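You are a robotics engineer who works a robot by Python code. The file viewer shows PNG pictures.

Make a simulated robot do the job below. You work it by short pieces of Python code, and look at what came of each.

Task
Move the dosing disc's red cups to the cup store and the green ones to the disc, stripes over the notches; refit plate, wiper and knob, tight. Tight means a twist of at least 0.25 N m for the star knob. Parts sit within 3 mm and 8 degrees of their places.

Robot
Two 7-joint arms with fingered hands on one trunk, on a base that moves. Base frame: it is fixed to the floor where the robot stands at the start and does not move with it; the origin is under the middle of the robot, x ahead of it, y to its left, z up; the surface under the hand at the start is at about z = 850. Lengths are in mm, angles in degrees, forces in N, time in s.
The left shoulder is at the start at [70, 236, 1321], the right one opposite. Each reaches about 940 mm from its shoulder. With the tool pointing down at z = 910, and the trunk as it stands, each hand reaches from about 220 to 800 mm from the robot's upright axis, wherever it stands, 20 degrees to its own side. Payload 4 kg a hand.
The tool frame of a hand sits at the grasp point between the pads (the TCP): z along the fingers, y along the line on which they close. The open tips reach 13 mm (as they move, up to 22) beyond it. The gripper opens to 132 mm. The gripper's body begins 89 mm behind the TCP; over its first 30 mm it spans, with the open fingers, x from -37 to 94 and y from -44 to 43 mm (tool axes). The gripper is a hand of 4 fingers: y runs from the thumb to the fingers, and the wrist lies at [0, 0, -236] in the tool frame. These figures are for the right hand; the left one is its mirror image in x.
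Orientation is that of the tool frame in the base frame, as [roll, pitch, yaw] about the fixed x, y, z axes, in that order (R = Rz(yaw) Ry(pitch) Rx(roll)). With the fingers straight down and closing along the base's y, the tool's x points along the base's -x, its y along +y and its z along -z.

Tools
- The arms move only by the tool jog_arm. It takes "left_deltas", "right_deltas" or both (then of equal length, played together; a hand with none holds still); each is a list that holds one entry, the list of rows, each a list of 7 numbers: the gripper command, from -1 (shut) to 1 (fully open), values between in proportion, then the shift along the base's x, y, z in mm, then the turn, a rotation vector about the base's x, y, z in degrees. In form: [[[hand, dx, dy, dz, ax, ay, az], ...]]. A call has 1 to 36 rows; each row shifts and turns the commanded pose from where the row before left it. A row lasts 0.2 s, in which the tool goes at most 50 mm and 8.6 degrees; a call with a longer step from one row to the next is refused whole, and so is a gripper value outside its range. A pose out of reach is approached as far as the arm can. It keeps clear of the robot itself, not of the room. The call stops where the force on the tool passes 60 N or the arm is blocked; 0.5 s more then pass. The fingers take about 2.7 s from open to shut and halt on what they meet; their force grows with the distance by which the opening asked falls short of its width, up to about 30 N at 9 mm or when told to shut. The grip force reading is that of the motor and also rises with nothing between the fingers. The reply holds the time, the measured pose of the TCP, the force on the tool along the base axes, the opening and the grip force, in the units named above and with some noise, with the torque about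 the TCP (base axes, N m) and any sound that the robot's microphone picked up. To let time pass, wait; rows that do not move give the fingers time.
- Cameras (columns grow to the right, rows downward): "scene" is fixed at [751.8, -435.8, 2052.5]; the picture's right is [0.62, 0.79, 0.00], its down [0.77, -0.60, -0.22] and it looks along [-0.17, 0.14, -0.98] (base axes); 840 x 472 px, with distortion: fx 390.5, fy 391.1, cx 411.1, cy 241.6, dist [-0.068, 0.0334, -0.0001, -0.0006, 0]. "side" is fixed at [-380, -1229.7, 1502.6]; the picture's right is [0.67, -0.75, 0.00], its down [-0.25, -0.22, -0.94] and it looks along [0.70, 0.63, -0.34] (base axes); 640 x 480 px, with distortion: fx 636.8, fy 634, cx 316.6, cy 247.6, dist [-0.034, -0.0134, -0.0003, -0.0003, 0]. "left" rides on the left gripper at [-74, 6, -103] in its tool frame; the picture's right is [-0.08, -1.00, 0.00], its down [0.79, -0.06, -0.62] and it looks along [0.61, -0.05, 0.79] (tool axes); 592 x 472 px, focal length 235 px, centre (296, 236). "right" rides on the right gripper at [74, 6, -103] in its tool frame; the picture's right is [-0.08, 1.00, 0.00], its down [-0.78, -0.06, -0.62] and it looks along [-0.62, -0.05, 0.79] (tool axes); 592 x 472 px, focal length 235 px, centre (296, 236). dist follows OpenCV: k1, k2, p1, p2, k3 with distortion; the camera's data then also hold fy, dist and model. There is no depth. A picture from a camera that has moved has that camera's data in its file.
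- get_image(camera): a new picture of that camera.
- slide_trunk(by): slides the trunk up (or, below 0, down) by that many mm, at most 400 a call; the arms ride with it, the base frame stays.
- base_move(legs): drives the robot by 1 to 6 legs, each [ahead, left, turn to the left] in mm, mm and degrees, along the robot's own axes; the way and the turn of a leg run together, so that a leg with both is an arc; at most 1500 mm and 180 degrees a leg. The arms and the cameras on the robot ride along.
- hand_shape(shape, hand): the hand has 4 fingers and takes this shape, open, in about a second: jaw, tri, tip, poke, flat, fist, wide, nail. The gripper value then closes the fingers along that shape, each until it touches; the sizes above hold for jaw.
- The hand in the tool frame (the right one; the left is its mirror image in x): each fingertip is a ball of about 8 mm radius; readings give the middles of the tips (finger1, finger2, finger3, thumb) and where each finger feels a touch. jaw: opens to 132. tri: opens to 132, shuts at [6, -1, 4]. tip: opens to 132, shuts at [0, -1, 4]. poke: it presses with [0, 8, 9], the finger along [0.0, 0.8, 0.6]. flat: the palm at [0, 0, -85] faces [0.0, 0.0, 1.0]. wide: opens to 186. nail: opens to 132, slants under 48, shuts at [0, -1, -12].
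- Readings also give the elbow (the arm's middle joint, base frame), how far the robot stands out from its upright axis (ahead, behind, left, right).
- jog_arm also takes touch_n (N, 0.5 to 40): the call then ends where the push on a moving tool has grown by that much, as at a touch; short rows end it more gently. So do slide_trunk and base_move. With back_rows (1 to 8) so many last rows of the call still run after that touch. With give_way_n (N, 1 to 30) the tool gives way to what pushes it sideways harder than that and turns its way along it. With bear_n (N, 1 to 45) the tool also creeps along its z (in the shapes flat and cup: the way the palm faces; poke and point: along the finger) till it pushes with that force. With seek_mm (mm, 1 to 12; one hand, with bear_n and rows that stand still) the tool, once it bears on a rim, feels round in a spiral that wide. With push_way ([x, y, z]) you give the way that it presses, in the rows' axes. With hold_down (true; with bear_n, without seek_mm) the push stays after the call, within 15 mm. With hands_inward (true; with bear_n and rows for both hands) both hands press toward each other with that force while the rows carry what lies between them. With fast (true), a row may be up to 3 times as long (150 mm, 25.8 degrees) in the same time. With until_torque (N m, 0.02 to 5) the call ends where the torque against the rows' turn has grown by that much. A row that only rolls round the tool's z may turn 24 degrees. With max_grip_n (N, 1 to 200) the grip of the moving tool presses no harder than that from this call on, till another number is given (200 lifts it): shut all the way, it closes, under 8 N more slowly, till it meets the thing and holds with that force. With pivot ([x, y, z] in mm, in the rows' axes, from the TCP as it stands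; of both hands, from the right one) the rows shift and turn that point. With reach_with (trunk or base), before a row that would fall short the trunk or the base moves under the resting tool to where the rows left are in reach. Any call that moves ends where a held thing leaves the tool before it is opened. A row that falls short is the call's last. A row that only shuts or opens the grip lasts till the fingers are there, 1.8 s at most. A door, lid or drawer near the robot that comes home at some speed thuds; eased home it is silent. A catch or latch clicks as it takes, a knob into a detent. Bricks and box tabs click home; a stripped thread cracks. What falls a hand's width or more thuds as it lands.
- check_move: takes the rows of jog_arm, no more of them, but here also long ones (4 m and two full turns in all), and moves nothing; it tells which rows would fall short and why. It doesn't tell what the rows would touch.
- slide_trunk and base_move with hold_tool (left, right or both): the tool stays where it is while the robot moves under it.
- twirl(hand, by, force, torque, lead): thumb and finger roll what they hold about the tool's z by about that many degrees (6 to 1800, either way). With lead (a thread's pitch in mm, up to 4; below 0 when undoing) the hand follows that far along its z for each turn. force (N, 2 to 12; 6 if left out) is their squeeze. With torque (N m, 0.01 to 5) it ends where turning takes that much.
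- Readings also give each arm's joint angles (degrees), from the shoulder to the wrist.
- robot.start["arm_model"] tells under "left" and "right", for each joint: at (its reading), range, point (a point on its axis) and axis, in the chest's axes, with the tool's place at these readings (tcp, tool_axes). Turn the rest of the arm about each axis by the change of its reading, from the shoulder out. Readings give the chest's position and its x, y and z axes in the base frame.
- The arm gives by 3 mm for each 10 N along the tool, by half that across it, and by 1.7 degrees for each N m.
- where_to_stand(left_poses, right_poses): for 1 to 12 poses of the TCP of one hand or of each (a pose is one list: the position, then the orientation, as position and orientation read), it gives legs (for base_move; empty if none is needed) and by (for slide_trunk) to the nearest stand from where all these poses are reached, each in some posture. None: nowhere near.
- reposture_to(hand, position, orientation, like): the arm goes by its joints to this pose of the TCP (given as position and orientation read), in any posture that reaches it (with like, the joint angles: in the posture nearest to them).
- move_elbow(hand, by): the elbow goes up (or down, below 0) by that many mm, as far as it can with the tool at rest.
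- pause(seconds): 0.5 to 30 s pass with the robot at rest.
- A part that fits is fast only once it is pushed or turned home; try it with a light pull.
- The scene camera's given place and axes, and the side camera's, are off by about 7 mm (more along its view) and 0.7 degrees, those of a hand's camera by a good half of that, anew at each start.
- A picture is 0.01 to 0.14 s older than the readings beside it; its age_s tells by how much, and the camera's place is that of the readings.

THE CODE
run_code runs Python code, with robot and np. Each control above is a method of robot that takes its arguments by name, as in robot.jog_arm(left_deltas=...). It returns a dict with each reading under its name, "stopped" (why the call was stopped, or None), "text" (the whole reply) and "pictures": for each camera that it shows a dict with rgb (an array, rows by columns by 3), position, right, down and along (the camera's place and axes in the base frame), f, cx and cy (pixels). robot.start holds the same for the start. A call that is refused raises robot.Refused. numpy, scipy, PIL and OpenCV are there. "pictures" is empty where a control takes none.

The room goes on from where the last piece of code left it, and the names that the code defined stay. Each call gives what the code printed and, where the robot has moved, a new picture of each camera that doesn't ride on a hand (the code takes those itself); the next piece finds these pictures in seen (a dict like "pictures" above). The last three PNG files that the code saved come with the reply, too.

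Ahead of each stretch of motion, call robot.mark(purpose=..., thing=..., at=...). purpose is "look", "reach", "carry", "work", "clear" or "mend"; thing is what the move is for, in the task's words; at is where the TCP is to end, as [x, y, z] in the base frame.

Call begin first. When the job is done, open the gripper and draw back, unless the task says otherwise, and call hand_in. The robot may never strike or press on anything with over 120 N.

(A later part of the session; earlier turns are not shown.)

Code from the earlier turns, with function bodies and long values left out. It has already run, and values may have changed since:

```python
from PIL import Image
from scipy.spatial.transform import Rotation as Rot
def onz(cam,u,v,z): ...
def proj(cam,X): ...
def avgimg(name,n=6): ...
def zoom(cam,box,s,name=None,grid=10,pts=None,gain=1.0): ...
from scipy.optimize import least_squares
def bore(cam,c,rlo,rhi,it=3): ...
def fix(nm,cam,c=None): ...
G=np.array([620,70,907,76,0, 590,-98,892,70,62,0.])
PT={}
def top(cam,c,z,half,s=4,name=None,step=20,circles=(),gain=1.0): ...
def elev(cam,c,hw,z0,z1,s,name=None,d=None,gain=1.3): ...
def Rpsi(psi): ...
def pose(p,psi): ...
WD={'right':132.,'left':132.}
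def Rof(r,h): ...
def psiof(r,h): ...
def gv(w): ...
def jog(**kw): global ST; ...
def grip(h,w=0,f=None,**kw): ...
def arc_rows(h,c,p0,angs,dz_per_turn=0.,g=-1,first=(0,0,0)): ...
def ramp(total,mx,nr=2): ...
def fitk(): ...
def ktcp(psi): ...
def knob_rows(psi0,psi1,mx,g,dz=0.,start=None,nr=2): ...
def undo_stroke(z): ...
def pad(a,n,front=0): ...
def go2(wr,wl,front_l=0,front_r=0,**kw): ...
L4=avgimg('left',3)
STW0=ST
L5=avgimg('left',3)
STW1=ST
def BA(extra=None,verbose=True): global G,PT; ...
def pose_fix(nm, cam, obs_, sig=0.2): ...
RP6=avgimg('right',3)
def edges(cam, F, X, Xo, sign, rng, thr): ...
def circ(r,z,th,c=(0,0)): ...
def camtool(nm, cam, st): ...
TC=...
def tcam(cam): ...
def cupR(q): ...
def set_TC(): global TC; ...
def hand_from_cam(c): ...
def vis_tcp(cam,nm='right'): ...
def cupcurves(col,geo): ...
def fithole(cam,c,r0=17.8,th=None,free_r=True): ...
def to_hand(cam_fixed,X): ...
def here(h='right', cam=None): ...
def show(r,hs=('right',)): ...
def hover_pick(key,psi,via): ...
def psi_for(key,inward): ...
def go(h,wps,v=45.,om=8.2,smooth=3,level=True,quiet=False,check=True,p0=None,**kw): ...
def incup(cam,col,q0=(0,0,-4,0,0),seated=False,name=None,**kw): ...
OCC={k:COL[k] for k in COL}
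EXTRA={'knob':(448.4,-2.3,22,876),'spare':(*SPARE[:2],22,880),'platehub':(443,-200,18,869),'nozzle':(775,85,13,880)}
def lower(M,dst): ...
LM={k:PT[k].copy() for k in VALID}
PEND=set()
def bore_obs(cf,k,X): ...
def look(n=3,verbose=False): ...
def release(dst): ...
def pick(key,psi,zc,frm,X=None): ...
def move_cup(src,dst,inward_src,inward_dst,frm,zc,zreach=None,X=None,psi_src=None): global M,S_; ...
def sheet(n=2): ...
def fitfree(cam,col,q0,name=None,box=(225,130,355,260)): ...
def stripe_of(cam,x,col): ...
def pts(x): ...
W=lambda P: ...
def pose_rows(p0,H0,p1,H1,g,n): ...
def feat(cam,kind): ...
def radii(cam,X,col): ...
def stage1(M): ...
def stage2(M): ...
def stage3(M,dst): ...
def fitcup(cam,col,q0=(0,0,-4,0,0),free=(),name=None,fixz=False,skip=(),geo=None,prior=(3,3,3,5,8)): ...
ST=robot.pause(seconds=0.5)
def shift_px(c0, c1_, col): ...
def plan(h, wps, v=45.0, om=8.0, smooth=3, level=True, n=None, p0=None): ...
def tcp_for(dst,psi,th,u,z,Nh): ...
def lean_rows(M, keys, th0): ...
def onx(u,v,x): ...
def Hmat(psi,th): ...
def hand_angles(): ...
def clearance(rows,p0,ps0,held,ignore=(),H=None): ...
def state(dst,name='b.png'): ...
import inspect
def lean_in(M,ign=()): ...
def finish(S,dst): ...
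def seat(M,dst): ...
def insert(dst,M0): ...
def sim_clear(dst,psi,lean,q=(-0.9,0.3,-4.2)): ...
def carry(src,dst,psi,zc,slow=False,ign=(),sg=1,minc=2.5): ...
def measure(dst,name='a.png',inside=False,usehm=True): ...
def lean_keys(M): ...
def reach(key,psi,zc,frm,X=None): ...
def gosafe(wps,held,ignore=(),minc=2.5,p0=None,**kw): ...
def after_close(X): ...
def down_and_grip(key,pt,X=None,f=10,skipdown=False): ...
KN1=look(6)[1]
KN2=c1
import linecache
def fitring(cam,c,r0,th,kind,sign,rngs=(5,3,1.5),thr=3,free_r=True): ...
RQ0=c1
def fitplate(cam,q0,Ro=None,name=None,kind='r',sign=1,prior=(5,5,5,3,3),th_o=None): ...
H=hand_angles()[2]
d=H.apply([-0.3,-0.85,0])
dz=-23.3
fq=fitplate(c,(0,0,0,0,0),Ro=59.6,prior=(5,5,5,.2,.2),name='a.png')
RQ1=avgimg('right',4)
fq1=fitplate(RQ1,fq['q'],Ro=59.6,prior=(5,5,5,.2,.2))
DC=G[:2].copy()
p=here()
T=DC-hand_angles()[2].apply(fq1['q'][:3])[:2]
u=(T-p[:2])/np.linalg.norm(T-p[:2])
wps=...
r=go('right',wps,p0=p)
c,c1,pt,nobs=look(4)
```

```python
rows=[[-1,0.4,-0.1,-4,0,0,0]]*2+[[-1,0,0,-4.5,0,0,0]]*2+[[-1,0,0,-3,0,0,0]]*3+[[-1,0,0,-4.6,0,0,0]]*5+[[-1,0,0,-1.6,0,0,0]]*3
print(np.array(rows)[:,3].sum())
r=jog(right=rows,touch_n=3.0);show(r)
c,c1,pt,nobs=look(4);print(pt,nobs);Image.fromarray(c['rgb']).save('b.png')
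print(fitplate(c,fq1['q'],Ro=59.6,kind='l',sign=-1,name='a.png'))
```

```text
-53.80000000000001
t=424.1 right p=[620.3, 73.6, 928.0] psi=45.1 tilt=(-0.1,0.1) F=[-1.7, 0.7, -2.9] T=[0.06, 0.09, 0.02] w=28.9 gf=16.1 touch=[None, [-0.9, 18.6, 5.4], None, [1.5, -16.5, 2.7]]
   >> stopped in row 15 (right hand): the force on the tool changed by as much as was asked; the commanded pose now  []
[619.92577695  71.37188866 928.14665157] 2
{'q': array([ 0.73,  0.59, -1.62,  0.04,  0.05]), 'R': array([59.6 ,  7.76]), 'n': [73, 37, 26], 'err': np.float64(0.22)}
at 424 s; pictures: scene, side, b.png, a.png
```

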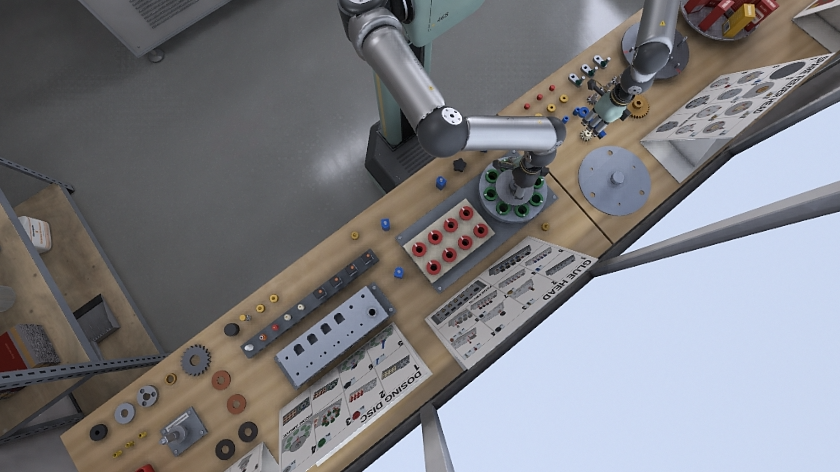

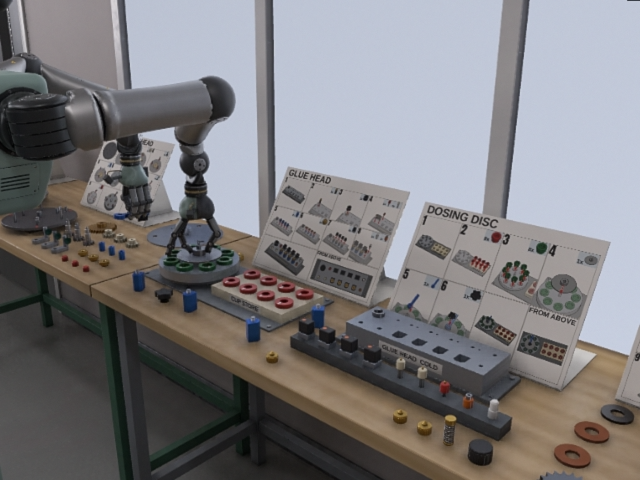

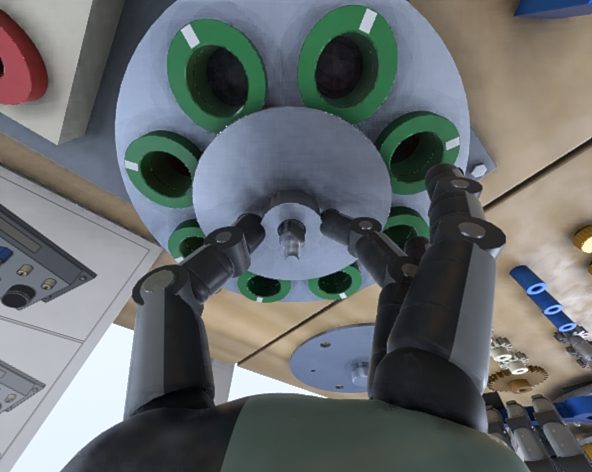

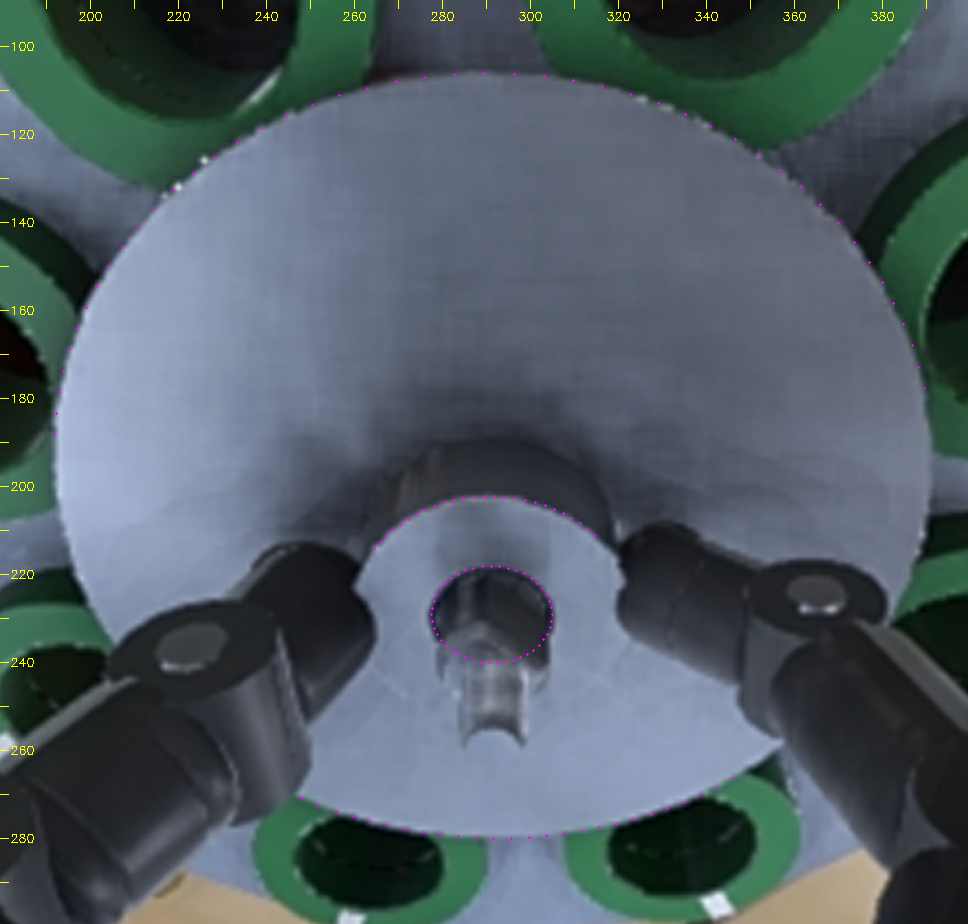

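```python
LN=avgimg('left',4)
Image.fromarray(np.hstack([zoom(x,(240,70,370,290),3.6) for x in (L4,L5,LN)])).save('a.png')
Image.fromarray(np.hstack([L5['rgb'],LN['rgb']])).save('c.png')
Image.fromarray(np.hstack([top(k,(448.4,-2.3),876,32,9,step=10,gain=1.6,circles=[(448.4,-2.3,22),(448.4,-2.3,17)]) for k in (KN1,KN2)])).save('b.png')
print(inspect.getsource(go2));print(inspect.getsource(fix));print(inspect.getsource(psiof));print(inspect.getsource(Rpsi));print(TC)
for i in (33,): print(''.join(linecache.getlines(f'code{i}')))
```

```text
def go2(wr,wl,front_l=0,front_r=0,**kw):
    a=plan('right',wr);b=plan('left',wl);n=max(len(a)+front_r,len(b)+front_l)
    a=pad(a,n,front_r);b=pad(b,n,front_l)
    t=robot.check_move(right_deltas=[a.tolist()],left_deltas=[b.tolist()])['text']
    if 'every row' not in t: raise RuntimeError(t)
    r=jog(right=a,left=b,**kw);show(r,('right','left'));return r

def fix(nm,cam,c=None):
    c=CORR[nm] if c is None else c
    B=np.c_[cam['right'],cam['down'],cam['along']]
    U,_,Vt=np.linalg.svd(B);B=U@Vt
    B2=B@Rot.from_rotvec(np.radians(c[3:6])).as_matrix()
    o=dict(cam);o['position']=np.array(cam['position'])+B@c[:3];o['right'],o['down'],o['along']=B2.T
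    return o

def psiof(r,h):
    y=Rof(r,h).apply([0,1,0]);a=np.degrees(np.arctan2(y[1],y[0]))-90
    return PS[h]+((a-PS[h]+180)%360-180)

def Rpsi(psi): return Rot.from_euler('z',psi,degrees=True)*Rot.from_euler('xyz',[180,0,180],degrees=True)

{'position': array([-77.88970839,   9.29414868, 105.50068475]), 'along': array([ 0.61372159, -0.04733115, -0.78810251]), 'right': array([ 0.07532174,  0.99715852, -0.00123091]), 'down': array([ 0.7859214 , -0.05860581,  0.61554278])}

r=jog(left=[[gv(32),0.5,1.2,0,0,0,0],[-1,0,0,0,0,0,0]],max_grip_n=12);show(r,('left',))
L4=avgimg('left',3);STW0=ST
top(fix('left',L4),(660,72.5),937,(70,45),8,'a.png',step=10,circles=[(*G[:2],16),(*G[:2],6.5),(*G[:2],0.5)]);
at 424 s; pictures: a.png, c.png, b.png
```

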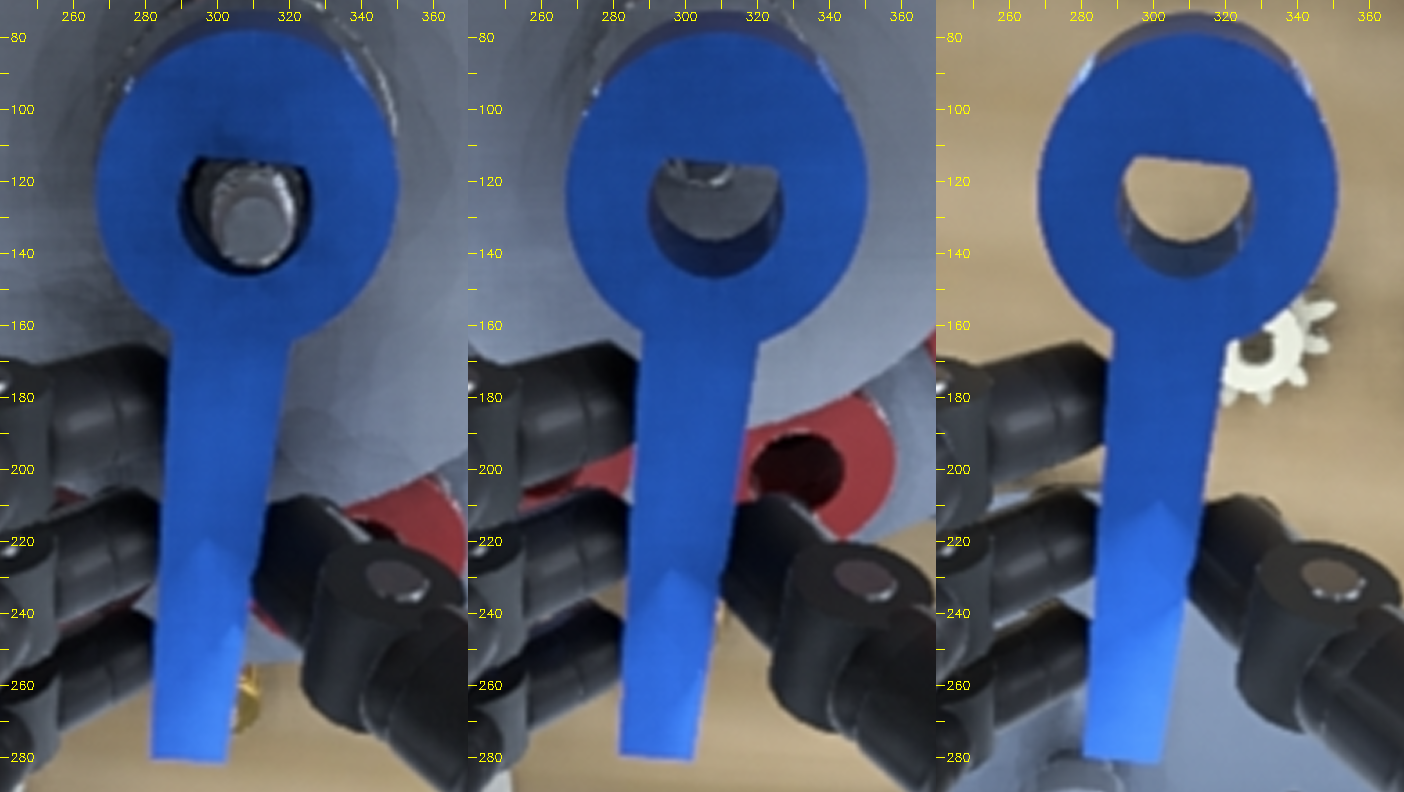

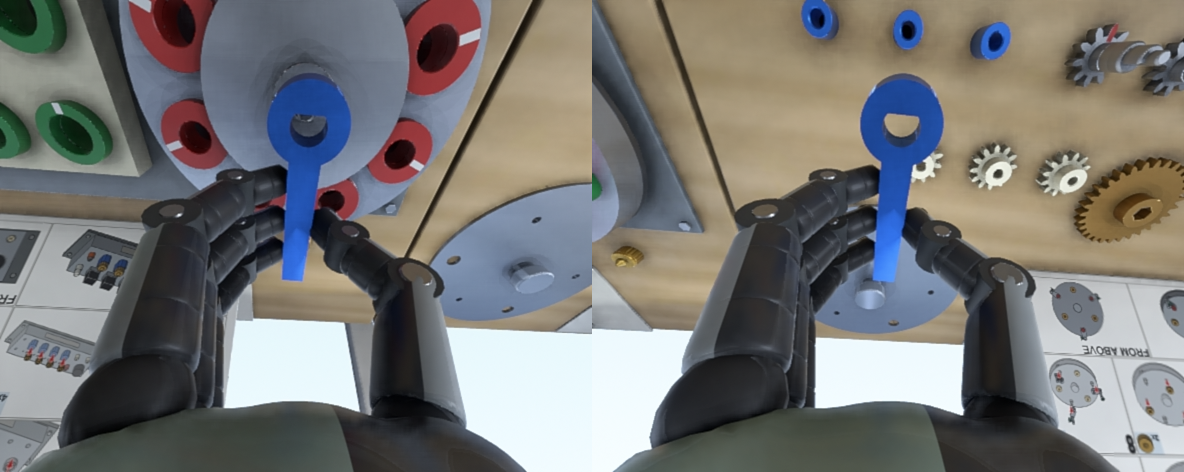

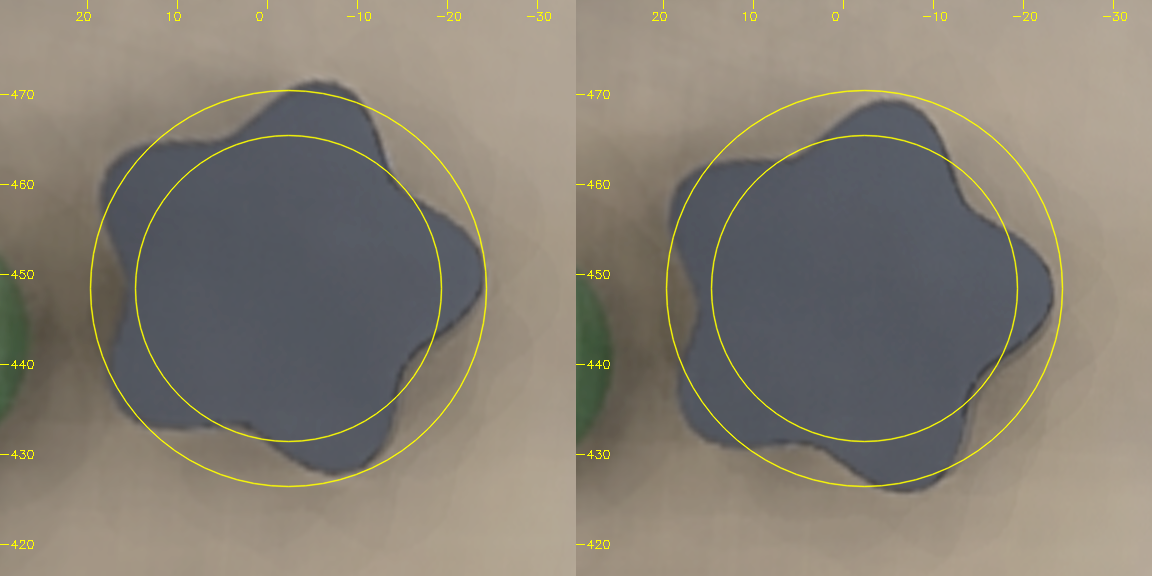

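```python
robot.mark(purpose='clear',thing='plate',at=[*DC,975])
r=grip('right',50)
RQ3=look(4)[1];print(fitplate(RQ3,fq1['q'],Ro=59.6,kind='l',sign=-1),hand_from_cam(RQ3)[0])
KB=np.array([448.3,-1.2]);WD['left']=0
robot.mark(purpose='carry',thing='wiper',at=[671.5,72.5,937])
p=here();pl=np.array(ST['left_position'])
wr=[((p[0],p[1],p[2]+14),45,50,12),((p[0],p[1],972),45,50,25),((590,58,984),55,50,30),((*(KB+[25,10]),975),105,50,35),((*KB,940),112,50,25)]
wl=[((635,370,985),180,0,25),((668,130,990),179.2,0,36),((671.5,76,985),179.2,0,25),((671.5,72.5,970),179.2,0,10)]
a=plan('right',wr,p0=p);b=plan('left',wl);print(len(a),len(b),clearance(a,p,45,False))
fl=5;n=max(len(a),len(b)+fl);a=pad(a,n,0);b=pad(b,n,fl)
print(np.c_[p+a[:,1:4].cumsum(0),pl+b[:,1:4].cumsum(0)].round(0))
print(robot.check_move(right_deltas=[a.tolist()],left_deltas=[b.tolist()])['text'])
```

```text
t=425.8 right p=[620.3, 73.5, 927.5] psi=45.1 tilt=(0.0,-0.0) F=[0.8, -0.6, 0.4] T=[0.01, -0.03, -0.01] w=49.5 gf=0.1 touch=None
   >>  ['right_mean force: [-0.29, 0.34, -0.3]']
{'q': array([ 0.78,  0.61, -1.16,  0.28,  0.06]), 'R': array([59.6 ,  7.92]), 'n': [73, 33, 26], 'err': np.float64(0.21)} [620.02226185  71.27335067 927.06561298]
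14 14 (9.8, 'd0', 0, 'hand', 7)
[[621.  72. 930. 629. 388. 962.]
 [621.  72. 941. 629. 388. 962.]
 [618.  71. 959. 629. 388. 962.]
 [606.  65. 974. 629. 388. 962.]
 [587.  57. 982. 629. 388. 962.]
 [568.  49. 982. 630. 384. 966.]
 [549.  41. 981. 634. 369. 977.]
 [531.  33. 979. 639. 342. 984.]
 [513.  26. 978. 643. 309. 986.]
 [495.  18. 977. 648. 274. 987.]
 [478.  11. 972. 653. 240. 988.]
 [462.   4. 958. 658. 205. 988.]
 [452.   0. 945. 662. 171. 989.]
 [448.  -1. 940. 667. 138. 989.]
 [448.  -1. 940. 669. 110. 988.]
 [448.  -1. 940. 671.  89. 985.]
 [448.  -1. 940. 671.  77. 979.]
 [448.  -1. 940. 672.  73. 972.]
 [448.  -1. 940. 672.  72. 970.]]
every row is in reach
left fingertips at the last pose, as now bent (base frame): [[649.0, 61.0, 965.0], [672.0, 61.0, 965.0], [695.0, 60.0, 965.0], [672.0, 88.0, 966.0]]
right fingertips at the last pose, as now bent (base frame): [[364.0, -59.0, 949.0], [417.0, -13.0, 935.0], [345.0, -17.0, 952.0], [479.0, 12.0, 937.0]]
at 426 s; pictures: scene, side
```

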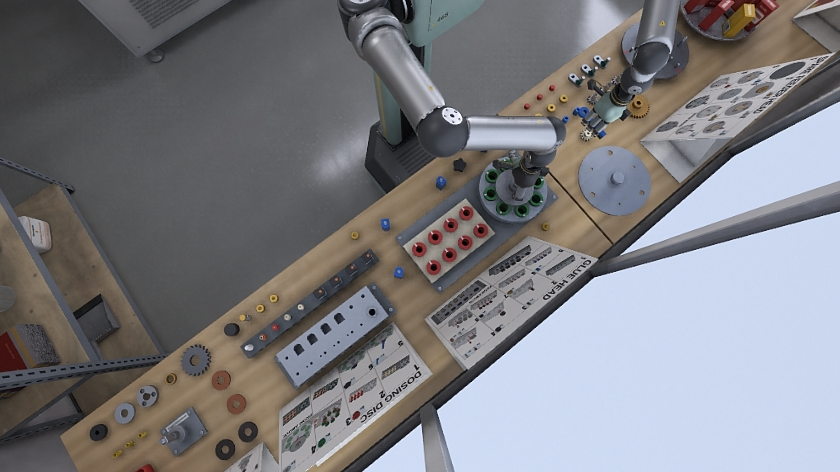

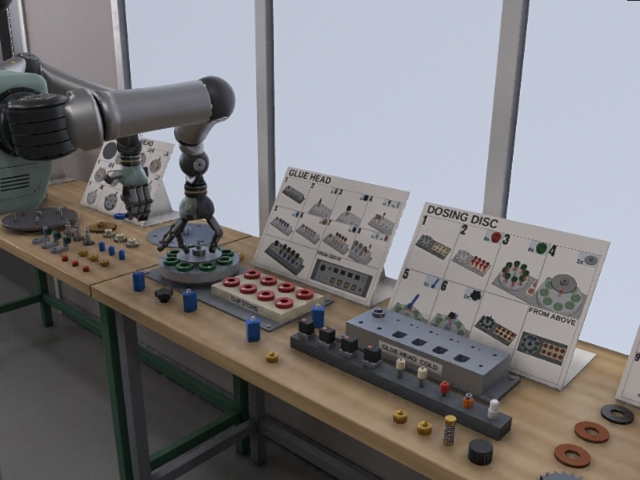

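```python
def wfeat(cam):
    c=cam.setdefault('_f',{})
    if 'b' not in c:
        I=cam['rgb'].astype(float);c['b']=I[...,2]-I[...,0];c['bb']=I[...,2]
    return c
def fitwiper(cam,q0,geo,free=(),fixz=False,name=None,through=True,prior=(5,5,5,6,6,6)):
    # q: centre of the hub's top, tilt about x,y, yaw (world)
    F=wfeat(cam);q0=np.array(q0,float);x=np.r_[q0,[geo[k] for k in free]]
    def pts(x):
        g=dict(geo);g.update(zip(free,x[6:]));c=x[:3].copy()
        if fixz: c[2]=q0[2]
        R_=Rot.from_euler('xyz',x[3:6],degrees=True);T=lambda P:R_.apply(P)+c;o=[]
        def arc(r,z,th,k,sg,thr):
            X,(a,b)=circ(r,z,th);o.append((T(X),(T(a),T(b)),k,sg,thr))
        def line(P0,P1,n,out,k,sg,thr):
            X=np.linspace(P0,P1,n);t=(np.array(P1)-P0)/np.linalg.norm(np.array(P1)-P0);o.append((T(X),(T(X+0.3*np.array(out)),T(X+0.1*t)),k,sg,thr))
        arc(g['Ro'],0,np.r_[np.arange(32,100,4.),np.arange(-96,-30,4.)],'b',-1,5)
        arc(g['Ro'],0,np.arange(150,211,4.),'bb',-1,3)
        arc(g['ri'],0,np.arange(-70,71,5.),'bb',1,3)
        line((-g['fl'],-4,0),(-g['fl'],4,0),12,(-1,0,0),'b',1,5)
        if through:
            arc(g['ri'],-g['t'],np.arange(-55,56,5.),'l',-1,3)
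            arc(g['Ro'],-g['t'],np.arange(150,211,4.),'b',-1,2)
        line((18,g['w'],0),(42,g['w'],0),14,(0,1,0),'b',-1,5);line((62,g['w'],0),(88,g['w'],0),14,(0,1,0),'b',-1,5)
        line((18,-g['w'],0),(88,-g['w'],0),28,(0,-1,0),'b',-1,5)
        line((g['L'],-4,0),(g['L'],4,0),8,(1,0,0),'b',-1,5)
        return o
    for rng in (6,3,1.5,1.2):
        E=[edges(cam,F[k] if k in('b','bb') else feat(cam,k),X,Xo,sg,rng,thr) for X,Xo,k,sg,thr in pts(x)]
        def res(x): return np.r_[np.concatenate([((proj(cam,c[0])-e[0])*e[1]).sum(1)[e[2]] for c,e in zip(pts(x),E)]),(x[:6]-q0)/np.array(prior)*0.5]
        s=least_squares(res,x,loss='cauchy',f_scale=0.3 if rng<3 else 1.0);x=s.x
    if fixz: x[2]=q0[2]
    im=zoom(cam,(250,60,365,295),4.2,name,pts=np.concatenate([proj(cam,c[0]) for c in pts(x)]))
    return dict(q=x[:6].round(2),geo=dict(zip(free,x[6:].round(2).tolist())),n=[int(e[2].sum()) for e in E],err=np.median(np.abs(s.fun)).round(2)),im
def lookL(cam):
    cf=fix('left',cam);oo=[]
    for k,X in LM.items():
        b=bore_obs(cf,k,X)
        if b is not None: oo.append((X,*proj(cf,b)[0]))
    return (pose_fix('left',cam,oo,sig=0.3)[0] if oo else cf),len(oo)
c4=fix('left',L4);print(onz(c4,[(308,124)],938) if True else 0,onz(c4,[(292,281)],935),STW0['left_position'],STW0['left_orientation'])
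GW=dict(Ro=15.5,ri=6.8,fl=4.,t=12.,w=6.,L=95.)
f4,im4=fitwiper(c4,(620,72.5,938,0,3,0),GW,free=('Ro','ri','fl','w','L'),fixz=True,through=False);print(f4)
cn=fix('left',LN);d=np.array(cn['position'])-c4['position']
fn,imn=fitwiper(cn,np.r_[f4['q'][:3]+d,0,3,1],{**GW,**f4['geo']},free=('Ro','ri','fl','w','L','t'),fixz=True);print(fn,ST['left_position'],ST['left_orientation'])
Image.fromarray(np.hstack([im4,imn])).save('a.png')
```

```text
Traceback (most recent call last):
  File "code123", line 41, in <module>
    c4=fix('left',L4);print(onz(c4,[(308,124)],938) if True else 0,onz(c4,[(292,281)],935),STW0['left_position'],STW0['left_orientation'])
                            ~~~^^^^^^^^^^^^^^^^^^^^
TypeError: onz() missing 1 required positional argument: 'z'
at 426 s; pictures: none, as the robot has not moved
```

```python
c4=fix('left',L4);print(onz(c4,308,124,938),onz(c4,292,281,934),STW0['left_position'],STW0['left_orientation'])
GW=dict(Ro=15.5,ri=6.8,fl=4.,t=12.,w=6.,L=95.)
e=onz(c4,292,281,934);h=onz(c4,308,124,938);GW['L']=float(np.linalg.norm(np.ravel(e)-np.ravel(h)))
f4,im4=fitwiper(c4,(*np.ravel(h)[:2],938,0,3,0),GW,free=('Ro','ri','fl','w','L'),fixz=True,through=False);print(f4)
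cn=fix('left',LN);d=np.array(cn['position'])-c4['position']
fn,imn=fitwiper(cn,np.r_[f4['q'][:3]+d+[0,-1,0],0,3,1],{**GW,**f4['geo']},free=('Ro','ri','fl','w','L','t'),fixz=True);print(fn,ST['left_position'],ST['left_orientation'])
Image.fromarray(np.hstack([im4,imn])).save('a.png')
```

```text
[620.34636547  73.60661869 938.        ] [717.67813288  73.23466175 934.        ] [671.5, 72.0, 934.9] [179.9, -0.4, -0.8]
{'q': array([621.63,  73.61, 938.  ,   1.49,   3.68,  -0.38]), 'geo': {'Ro': 16.39, 'ri': 7.39, 'fl': 4.79, 'w': 7.28, 'L': 98.9}, 'n': [34, 15, 29, 12, 14, 14, 28, 8], 'err': np.float64(0.09)}
{'q': array([578.15, 385.72, 966.9 ,   3.  ,  -4.2 ,  -0.6 ]), 'geo': {'Ro': 15.99, 'ri': 7.42, 'fl': 4.47, 'w': 6.64, 'L': 83.38, 't': 21.02}, 'n': [34, 16, 27, 12, 23, 14, 14, 12, 25, 8], 'err': np.float64(0.2)} [629.0, 387.5, 961.5] [179.9, 0.6, 0.4]
at 426 s; pictures: a.png
```

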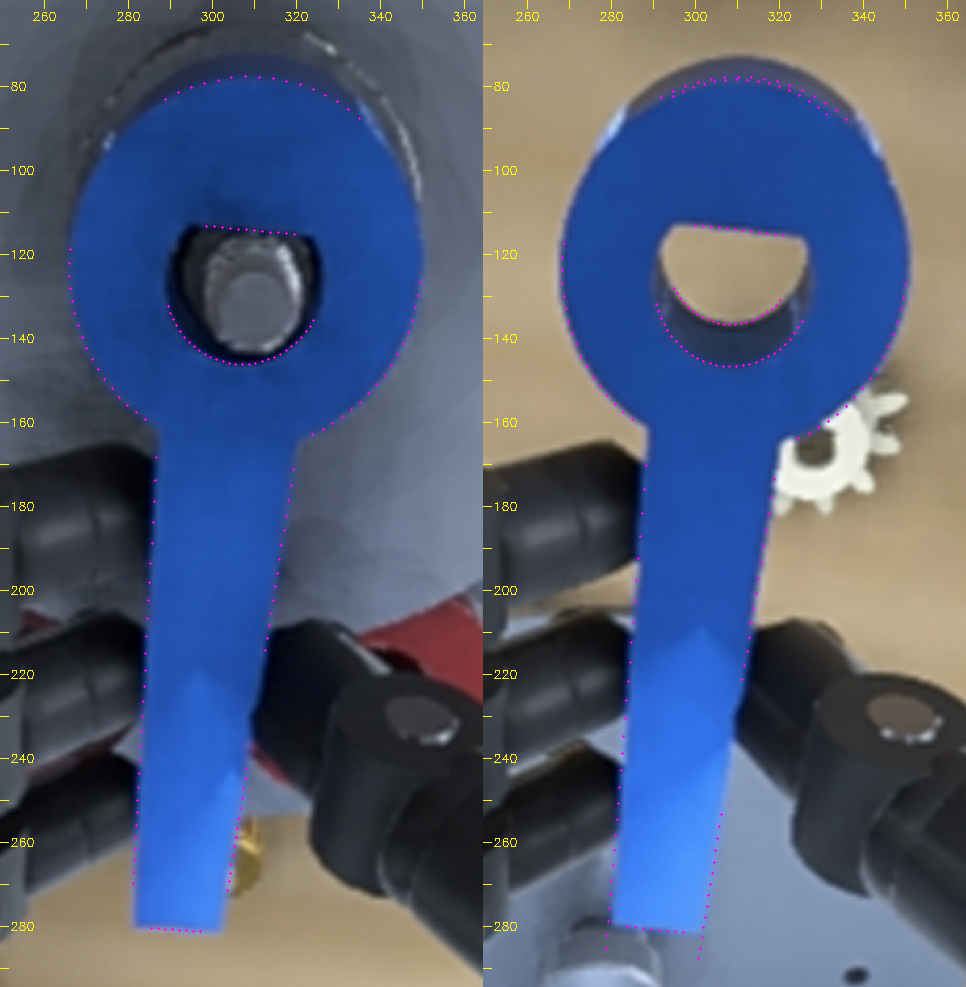

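```python
src=inspect.getsource(fitwiper).replace("arc(g['Ro'],-g['t'],np.arange(150,211,4.),'b',-1,2)","pass").replace("for rng in (6,3,1.5,1.2):","for rng in (3,2,1.5,1.2):")
FW_SRC=src;exec(src)
for z in (938,940):
    f4,im4=fitwiper(c4,(620.9,73.6,z,1,3.5,0),dict(Ro=16,ri=7.2,fl=4.7,t=13,w=7.1,L=97),free=('Ro','ri','fl','w','L'),fixz=True,through=False);print(f4)
GW={**GW,**f4['geo']}
def carry_q(q,c0,c1):
    B0=np.c_[c0['right'],c0['down'],c0['along']];B1=np.c_[c1['right'],c1['down'],c1['along']];Rw=B1@B0.T
    return np.r_[Rw@(np.array(q[:3])-c0['position'])+c1['position'],(Rot.from_matrix(Rw)*Rot.from_euler('xyz',q[3:6],degrees=True)).as_euler('xyz',degrees=True)]
q0=carry_q(f4['q'],c4,cn);print(q0.round(2))
GW['t']=13.
fn,imn=fitwiper(cn,q0,GW,free=('t',));print(fn)
c5=fix('left',L5);f5,im5=fitwiper(c5,carry_q(f4['q'],c4,c5),GW,free=('t',));print(f5,STW1['left_position'],STW1['left_orientation'])
Image.fromarray(np.hstack([im4,imn])).save('a.png')
```

```text
{'q': array([621.63,  73.61, 938.  ,   1.52,   3.68,  -0.37]), 'geo': {'Ro': 16.39, 'ri': 7.39, 'fl': 4.79, 'w': 7.28, 'L': 98.91}, 'n': [34, 15, 29, 12, 14, 14, 28, 8], 'err': np.float64(0.08)}
{'q': array([621.15,  73.48, 940.  ,   1.57,   3.77,  -0.36]), 'geo': {'Ro': 16.06, 'ri': 7.25, 'fl': 4.69, 'w': 7.14, 'L': 97.13}, 'n': [34, 15, 29, 12, 14, 14, 28, 8], 'err': np.float64(0.09)}
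[577.98 385.08 968.62   1.51   4.46   0.68]
{'q': array([578.1 , 385.66, 968.15,   2.44,   4.23,   0.07]), 'geo': {'t': 11.41}, 'n': [34, 16, 26, 12, 23, 14, 14, 28, 8], 'err': np.float64(0.17)}
{'q': array([620.9 ,  73.14, 972.93,   2.11,   4.22,  -0.44]), 'geo': {'t': 11.68}, 'n': [34, 16, 29, 12, 23, 14, 14, 28, 8], 'err': np.float64(0.11)} [672.1, 74.1, 967.2] [179.9, -0.4, -0.8]
at 426 s; pictures: a.png
```

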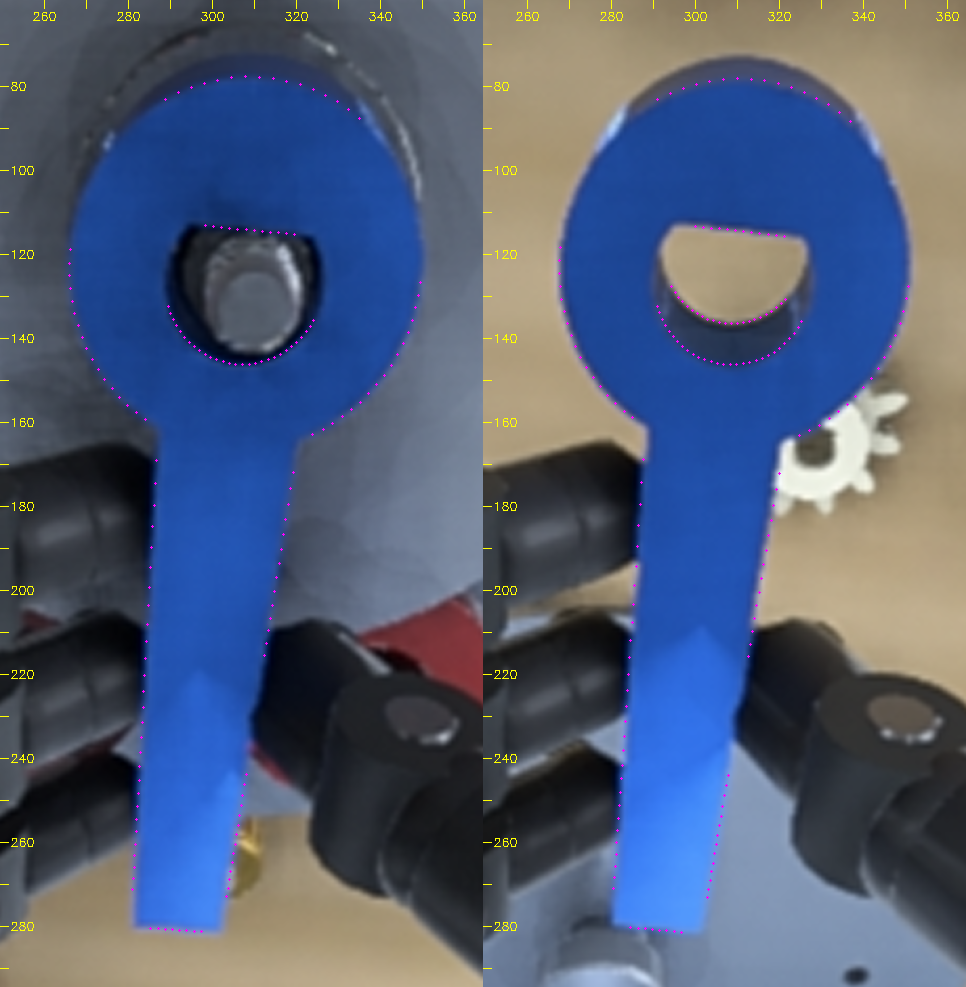

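```python
pl=np.array(ST['left_position'])
wl=[((635,370,985),180.4,0,25),((668,130,990),180,0,36),((671.5,76,982),180,0,25),((671.5,73.2,966.5),180,0,10)]
a=plan('right',wr,p0=p);b=plan('left',wl,level=False)
b[:,4:7]=0;k=np.zeros(len(b));k[2:10]=1/8;b[:,4:7]=np.outer(k,[-1.6,-4.0,-0.5])
fl=5;n=max(len(a),len(b)+fl);a=pad(a,n,0);b=pad(b,n,fl)
t=robot.check_move(right_deltas=[a.tolist()],left_deltas=[b.tolist()])['text'];assert 'every row' in t,t
r=jog(right=a,left=b);show(r,('right','left'))
L6=avgimg('left',5);c6,nl=lookL(L6);f6,im=fitwiper(c6,carry_q(fn['q'],cn,c6),{**GW,'t':11.6},name='a.png');print(f6,nl)
Image.fromarray(L6['rgb']).save('b.png')
```

```text
t=430.7 right p=[447.4, -0.7, 942.1] psi=111.7 tilt=(-0.0,0.1) F=[0.5, -0.4, 0.1] T=[-0.02, 0.01, 0.01] w=49.5 gf=0.1 touch=None
t=430.7 left p=[672.4, 74.9, 967.0] psi=179.9 tilt=(3.5,-1.7) F=[-0.1, 0.9, 0.2] T=[-0.03, -0.01, -0.01] w=8.7 gf=12.2 touch=[[-23.4, 5.6, 5.0], [-0.3, 6.6, 4.7], [22.4, 6.4, 5.1], [-0.3, -7.7, 3.8]]
{'q': array([621.76,  73.66, 969.43,   1.22,   0.54,  -0.32]), 'geo': {}, 'n': [34, 14, 29, 12, 23, 14, 14, 28, 8], 'err': np.float64(0.15)} 0
at 431 s; pictures: scene, side, a.png, b.png
```

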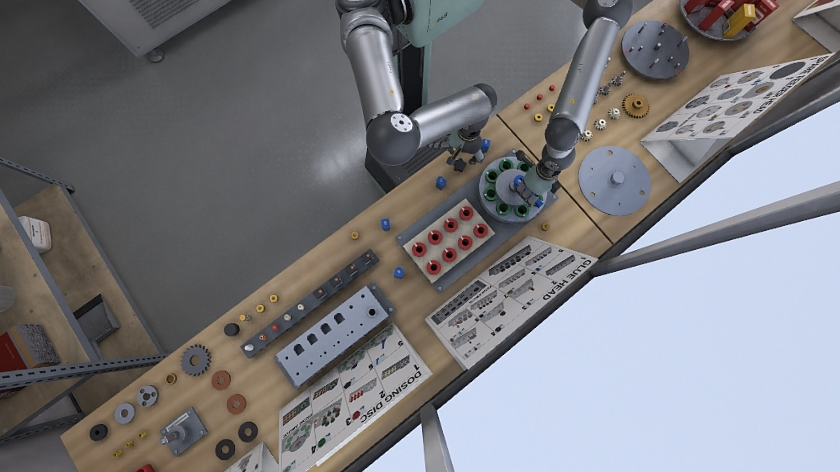

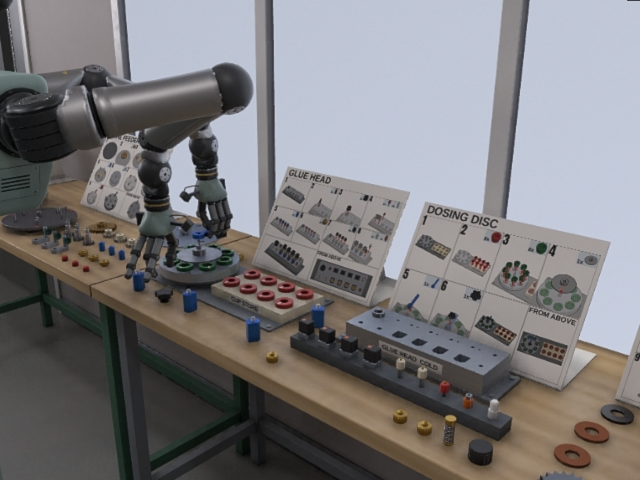

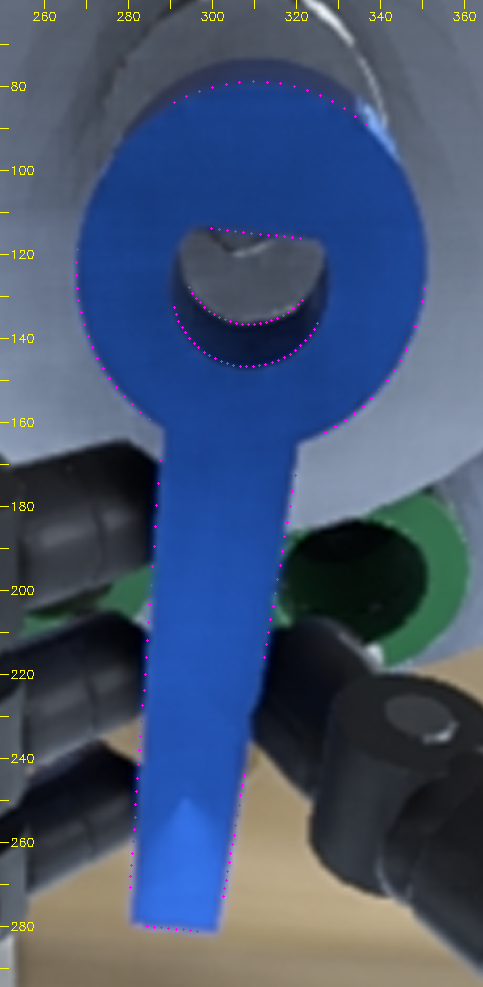

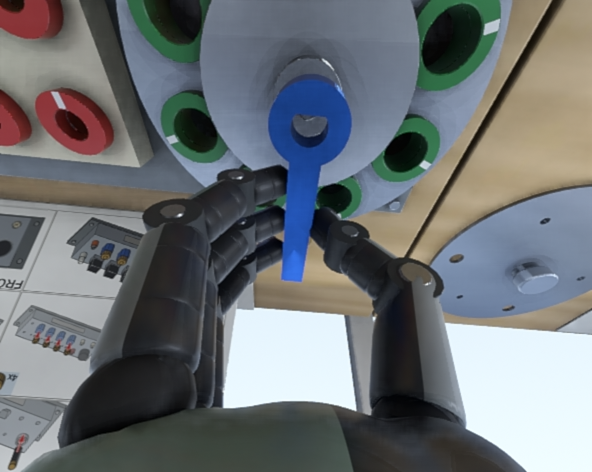

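```python
print(list(LM),PEND)
def lookL(cam,keys=('d3','d4','d5','d6','d7','s4','s0','s5'),verbose=False):
    cf=fix('left',cam);oo=[]
    for k in keys:
        X=LM.get(k,PT[k]);r0=13.9 if OCC[k]=='g' else 10.4
        uv=proj(cf,circ(r0+2,X[2],np.arange(0,360,20.),X[:2])[0])
        if uv.min()<1 or uv[:,0].max()>590 or uv[:,1].max()>470: continue
        try: c,r,e,n=bore(cf,X,r0-3.5,r0+3.5)
        except Exception: continue
        ok=abs(r-r0)<0.6 and e<0.35 and n>=35 and np.linalg.norm(c-X)<3
        if verbose: print(k,(c-X).round(2),round(r,2),round(e,2),n,ok)
        if ok: oo.append((X,*proj(cf,c)[0]))
    return (pose_fix('left',cam,oo,sig=0.3)[0] if oo else cf),len(oo)
c6,nl=lookL(L6,verbose=True);f6,im=fitwiper(c6,carry_q(fn['q'],cn,c6),{**GW,'t':11.6});print(f6,nl)
def wbottom(f): return f['q'][:3]+Rot.from_euler('xyz',f['q'][3:6],degrees=True).apply([0,0,-11.6])
print(wbottom(f6).round(2),DC)
th=np.arange(0,360,10.)
zoom(c6,(280,90,340,150),14,'a.png',gain=1.4,pts=np.r_[proj(c6,circ(4,950,th,DC)[0]),proj(c6,circ(6,937,th,DC)[0])])
c,c1,pt,nobs=look(6);RW=c1;Image.fromarray(c['rgb']).save('b.png');print(pt,nobs,proj(c1,np.array([[*DC,950]])))
elev(c1,DC,40,915,985,11,'c.png');
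```

```text
['s0', 'd6', 's1', 'd7', 'd0', 's2', 's3', 'd1', 's7', 'd2', 's6', 'd3', 's5', 'd4'] {'s4', 'd5'}
d3 [ 0.44 -0.73  0.  ] 14.04 0.11 47 True
d6 [0.83 0.96 0.  ] 13.92 0.09 46 True
s4 [ 1.05 -0.39  0.  ] 10.41 0.11 55 True
{'q': array([621.53,  73.67, 968.43,   1.1 ,   0.62,  -0.41]), 'geo': {}, 'n': [34, 14, 29, 12, 23, 14, 14, 28, 8], 'err': np.float64(0.15)} 3
[621.41  73.89 956.83] [619.99627093  72.9164626 ]
[448.92242022  -2.62921645 940.81242322] 2 [[-26.23645303 267.46648652]]
at 431 s; pictures: a.png, b.png, c.png
```

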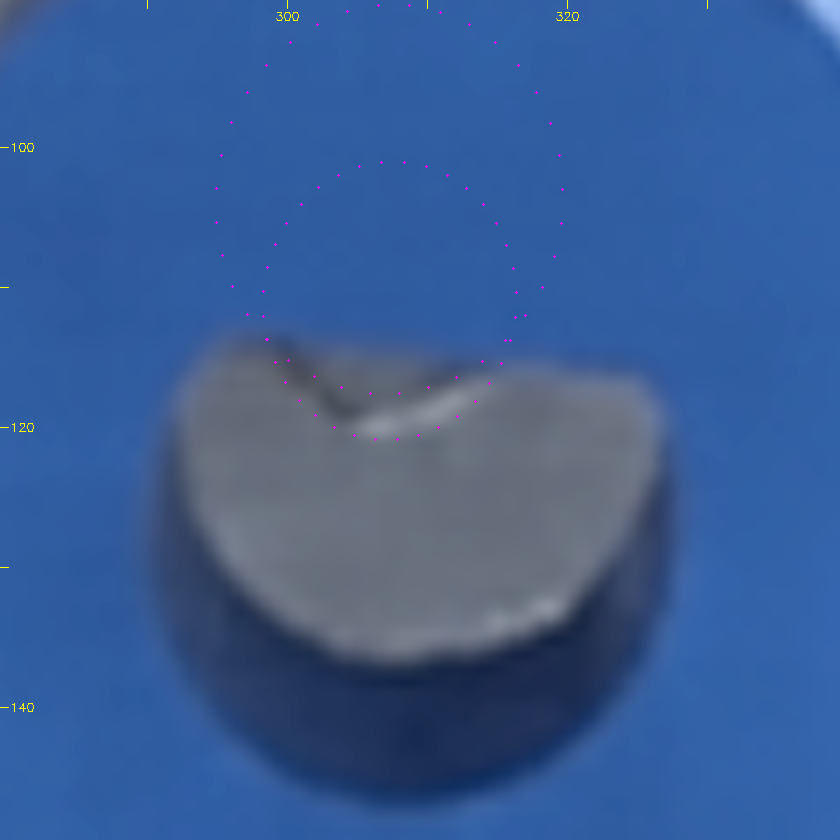

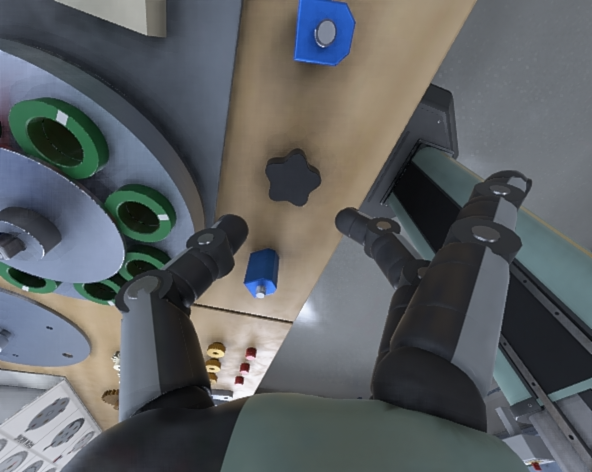

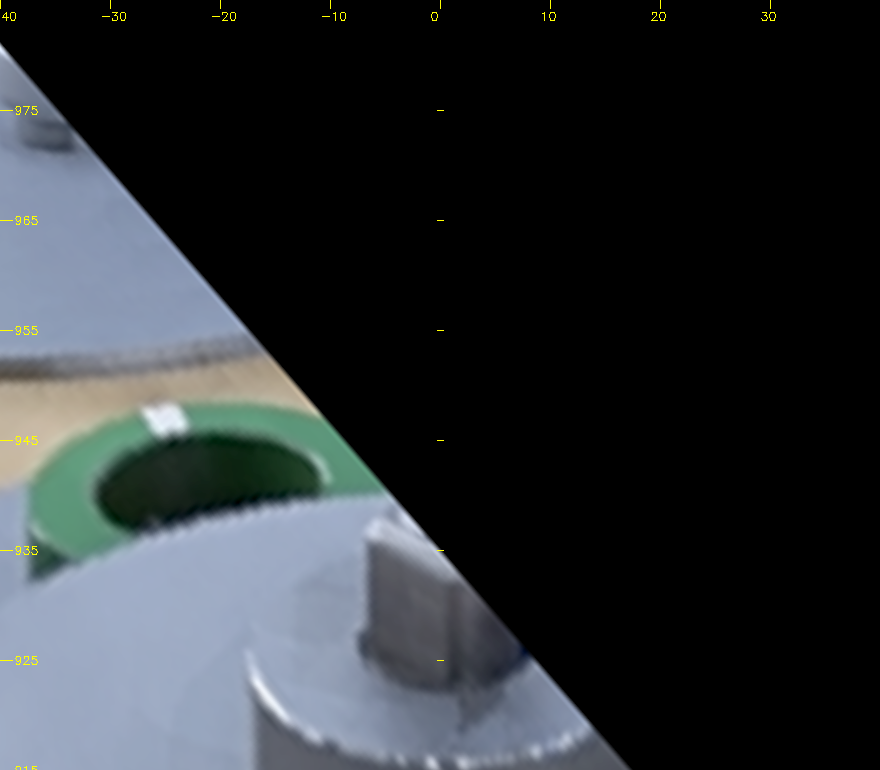

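```python
r=jog(left=[[-1,-1.5,-0.9,-2.5,0,0,0],[-1,0,0,-2.3,0,0,0]]);show(r,('left',))
def wmeasure(prev,cprev,name='a.png'):
    L=avgimg('left',5);c_,nl=lookL(L);f,im=fitwiper(c_,carry_q(prev['q'],cprev,c_),{**GW,'t':11.6})
    print('  wiper',f['q'],'hole bottom - axis',(wbottom(f)-[*DC,0]).round(2),'lm',nl,'err',f['err'])
    th=np.arange(0,360,10.)
    zoom(c_,(280,90,340,150),14,name,gain=1.4,pts=np.r_[proj(c_,circ(4,950,th,DC)[0]),proj(c_,circ(6,937,th,DC)[0])])
    return f,c_
f7,c7=wmeasure(f6,c6)
```

```text
t=431.4 left p=[670.7, 71.9, 960.9] psi=179.9 tilt=(3.5,-1.6) F=[0.7, -0.1, -1.6] T=[-0.02, -0.02, -0.03] w=8.7 gf=12.2 touch=[[-22.8, 6.2, 4.6], [0.1, 5.9, 4.9], [22.9, 5.8, 5.1], [-0.6, -7.3, 3.1]]
  wiper [619.32  72.09 963.61   1.58   0.56  -0.28] hole bottom - axis [ -0.79  -0.51 952.01] lm 4 err 0.15
at 431 s; pictures: scene, side, a.png
```

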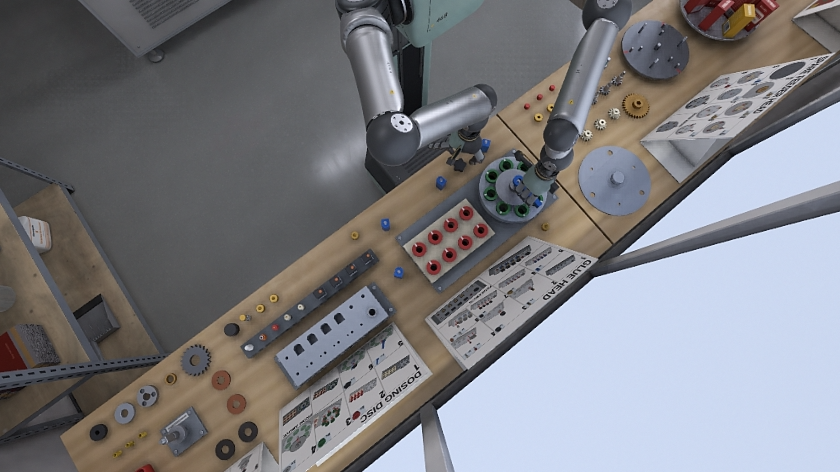

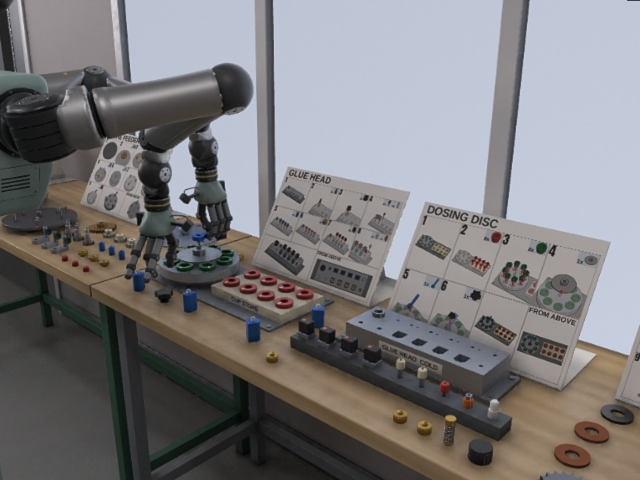

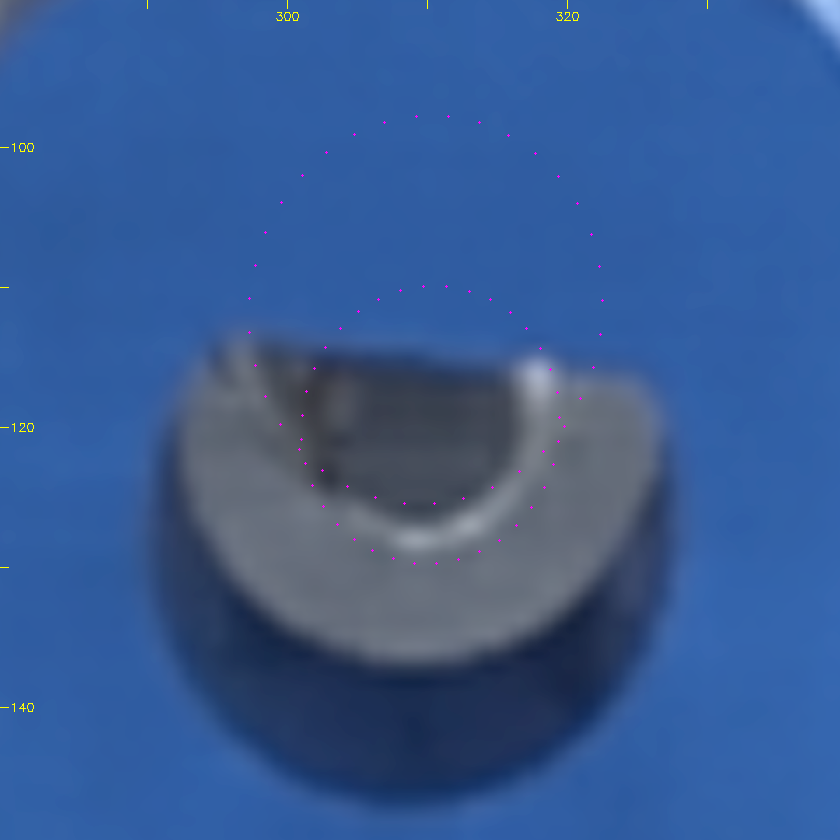

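```python
r=jog(left=[[-1,0.1,0.3,-2,0,0,0],[-1,0,0,-2.5,0,0,0],[-1,0.2,0,-4,0,0,0],[-1,0,0,-4,0,0,0]],touch_n=2.0);show(r,('left',))
f8,c8=wmeasure(f7,c7)
```

```text
t=432.6 left p=[670.9, 74.0, 949.0] psi=179.9 tilt=(3.5,-1.6) F=[-0.6, 0.9, 0.3] T=[0.02, 0.0, 0.02] w=8.7 gf=12.5 touch=[[-22.8, 6.6, 4.8], [-0.2, 6.0, 4.2], [22.7, 6.6, 4.9], [0.2, -7.4, 4.0]]
  wiper [619.56  73.34 950.89   1.98   0.52  -0.29] hole bottom - axis [ -0.54   0.82 939.3 ] lm 3 err 0.1
at 433 s; pictures: scene, side, a.png
```

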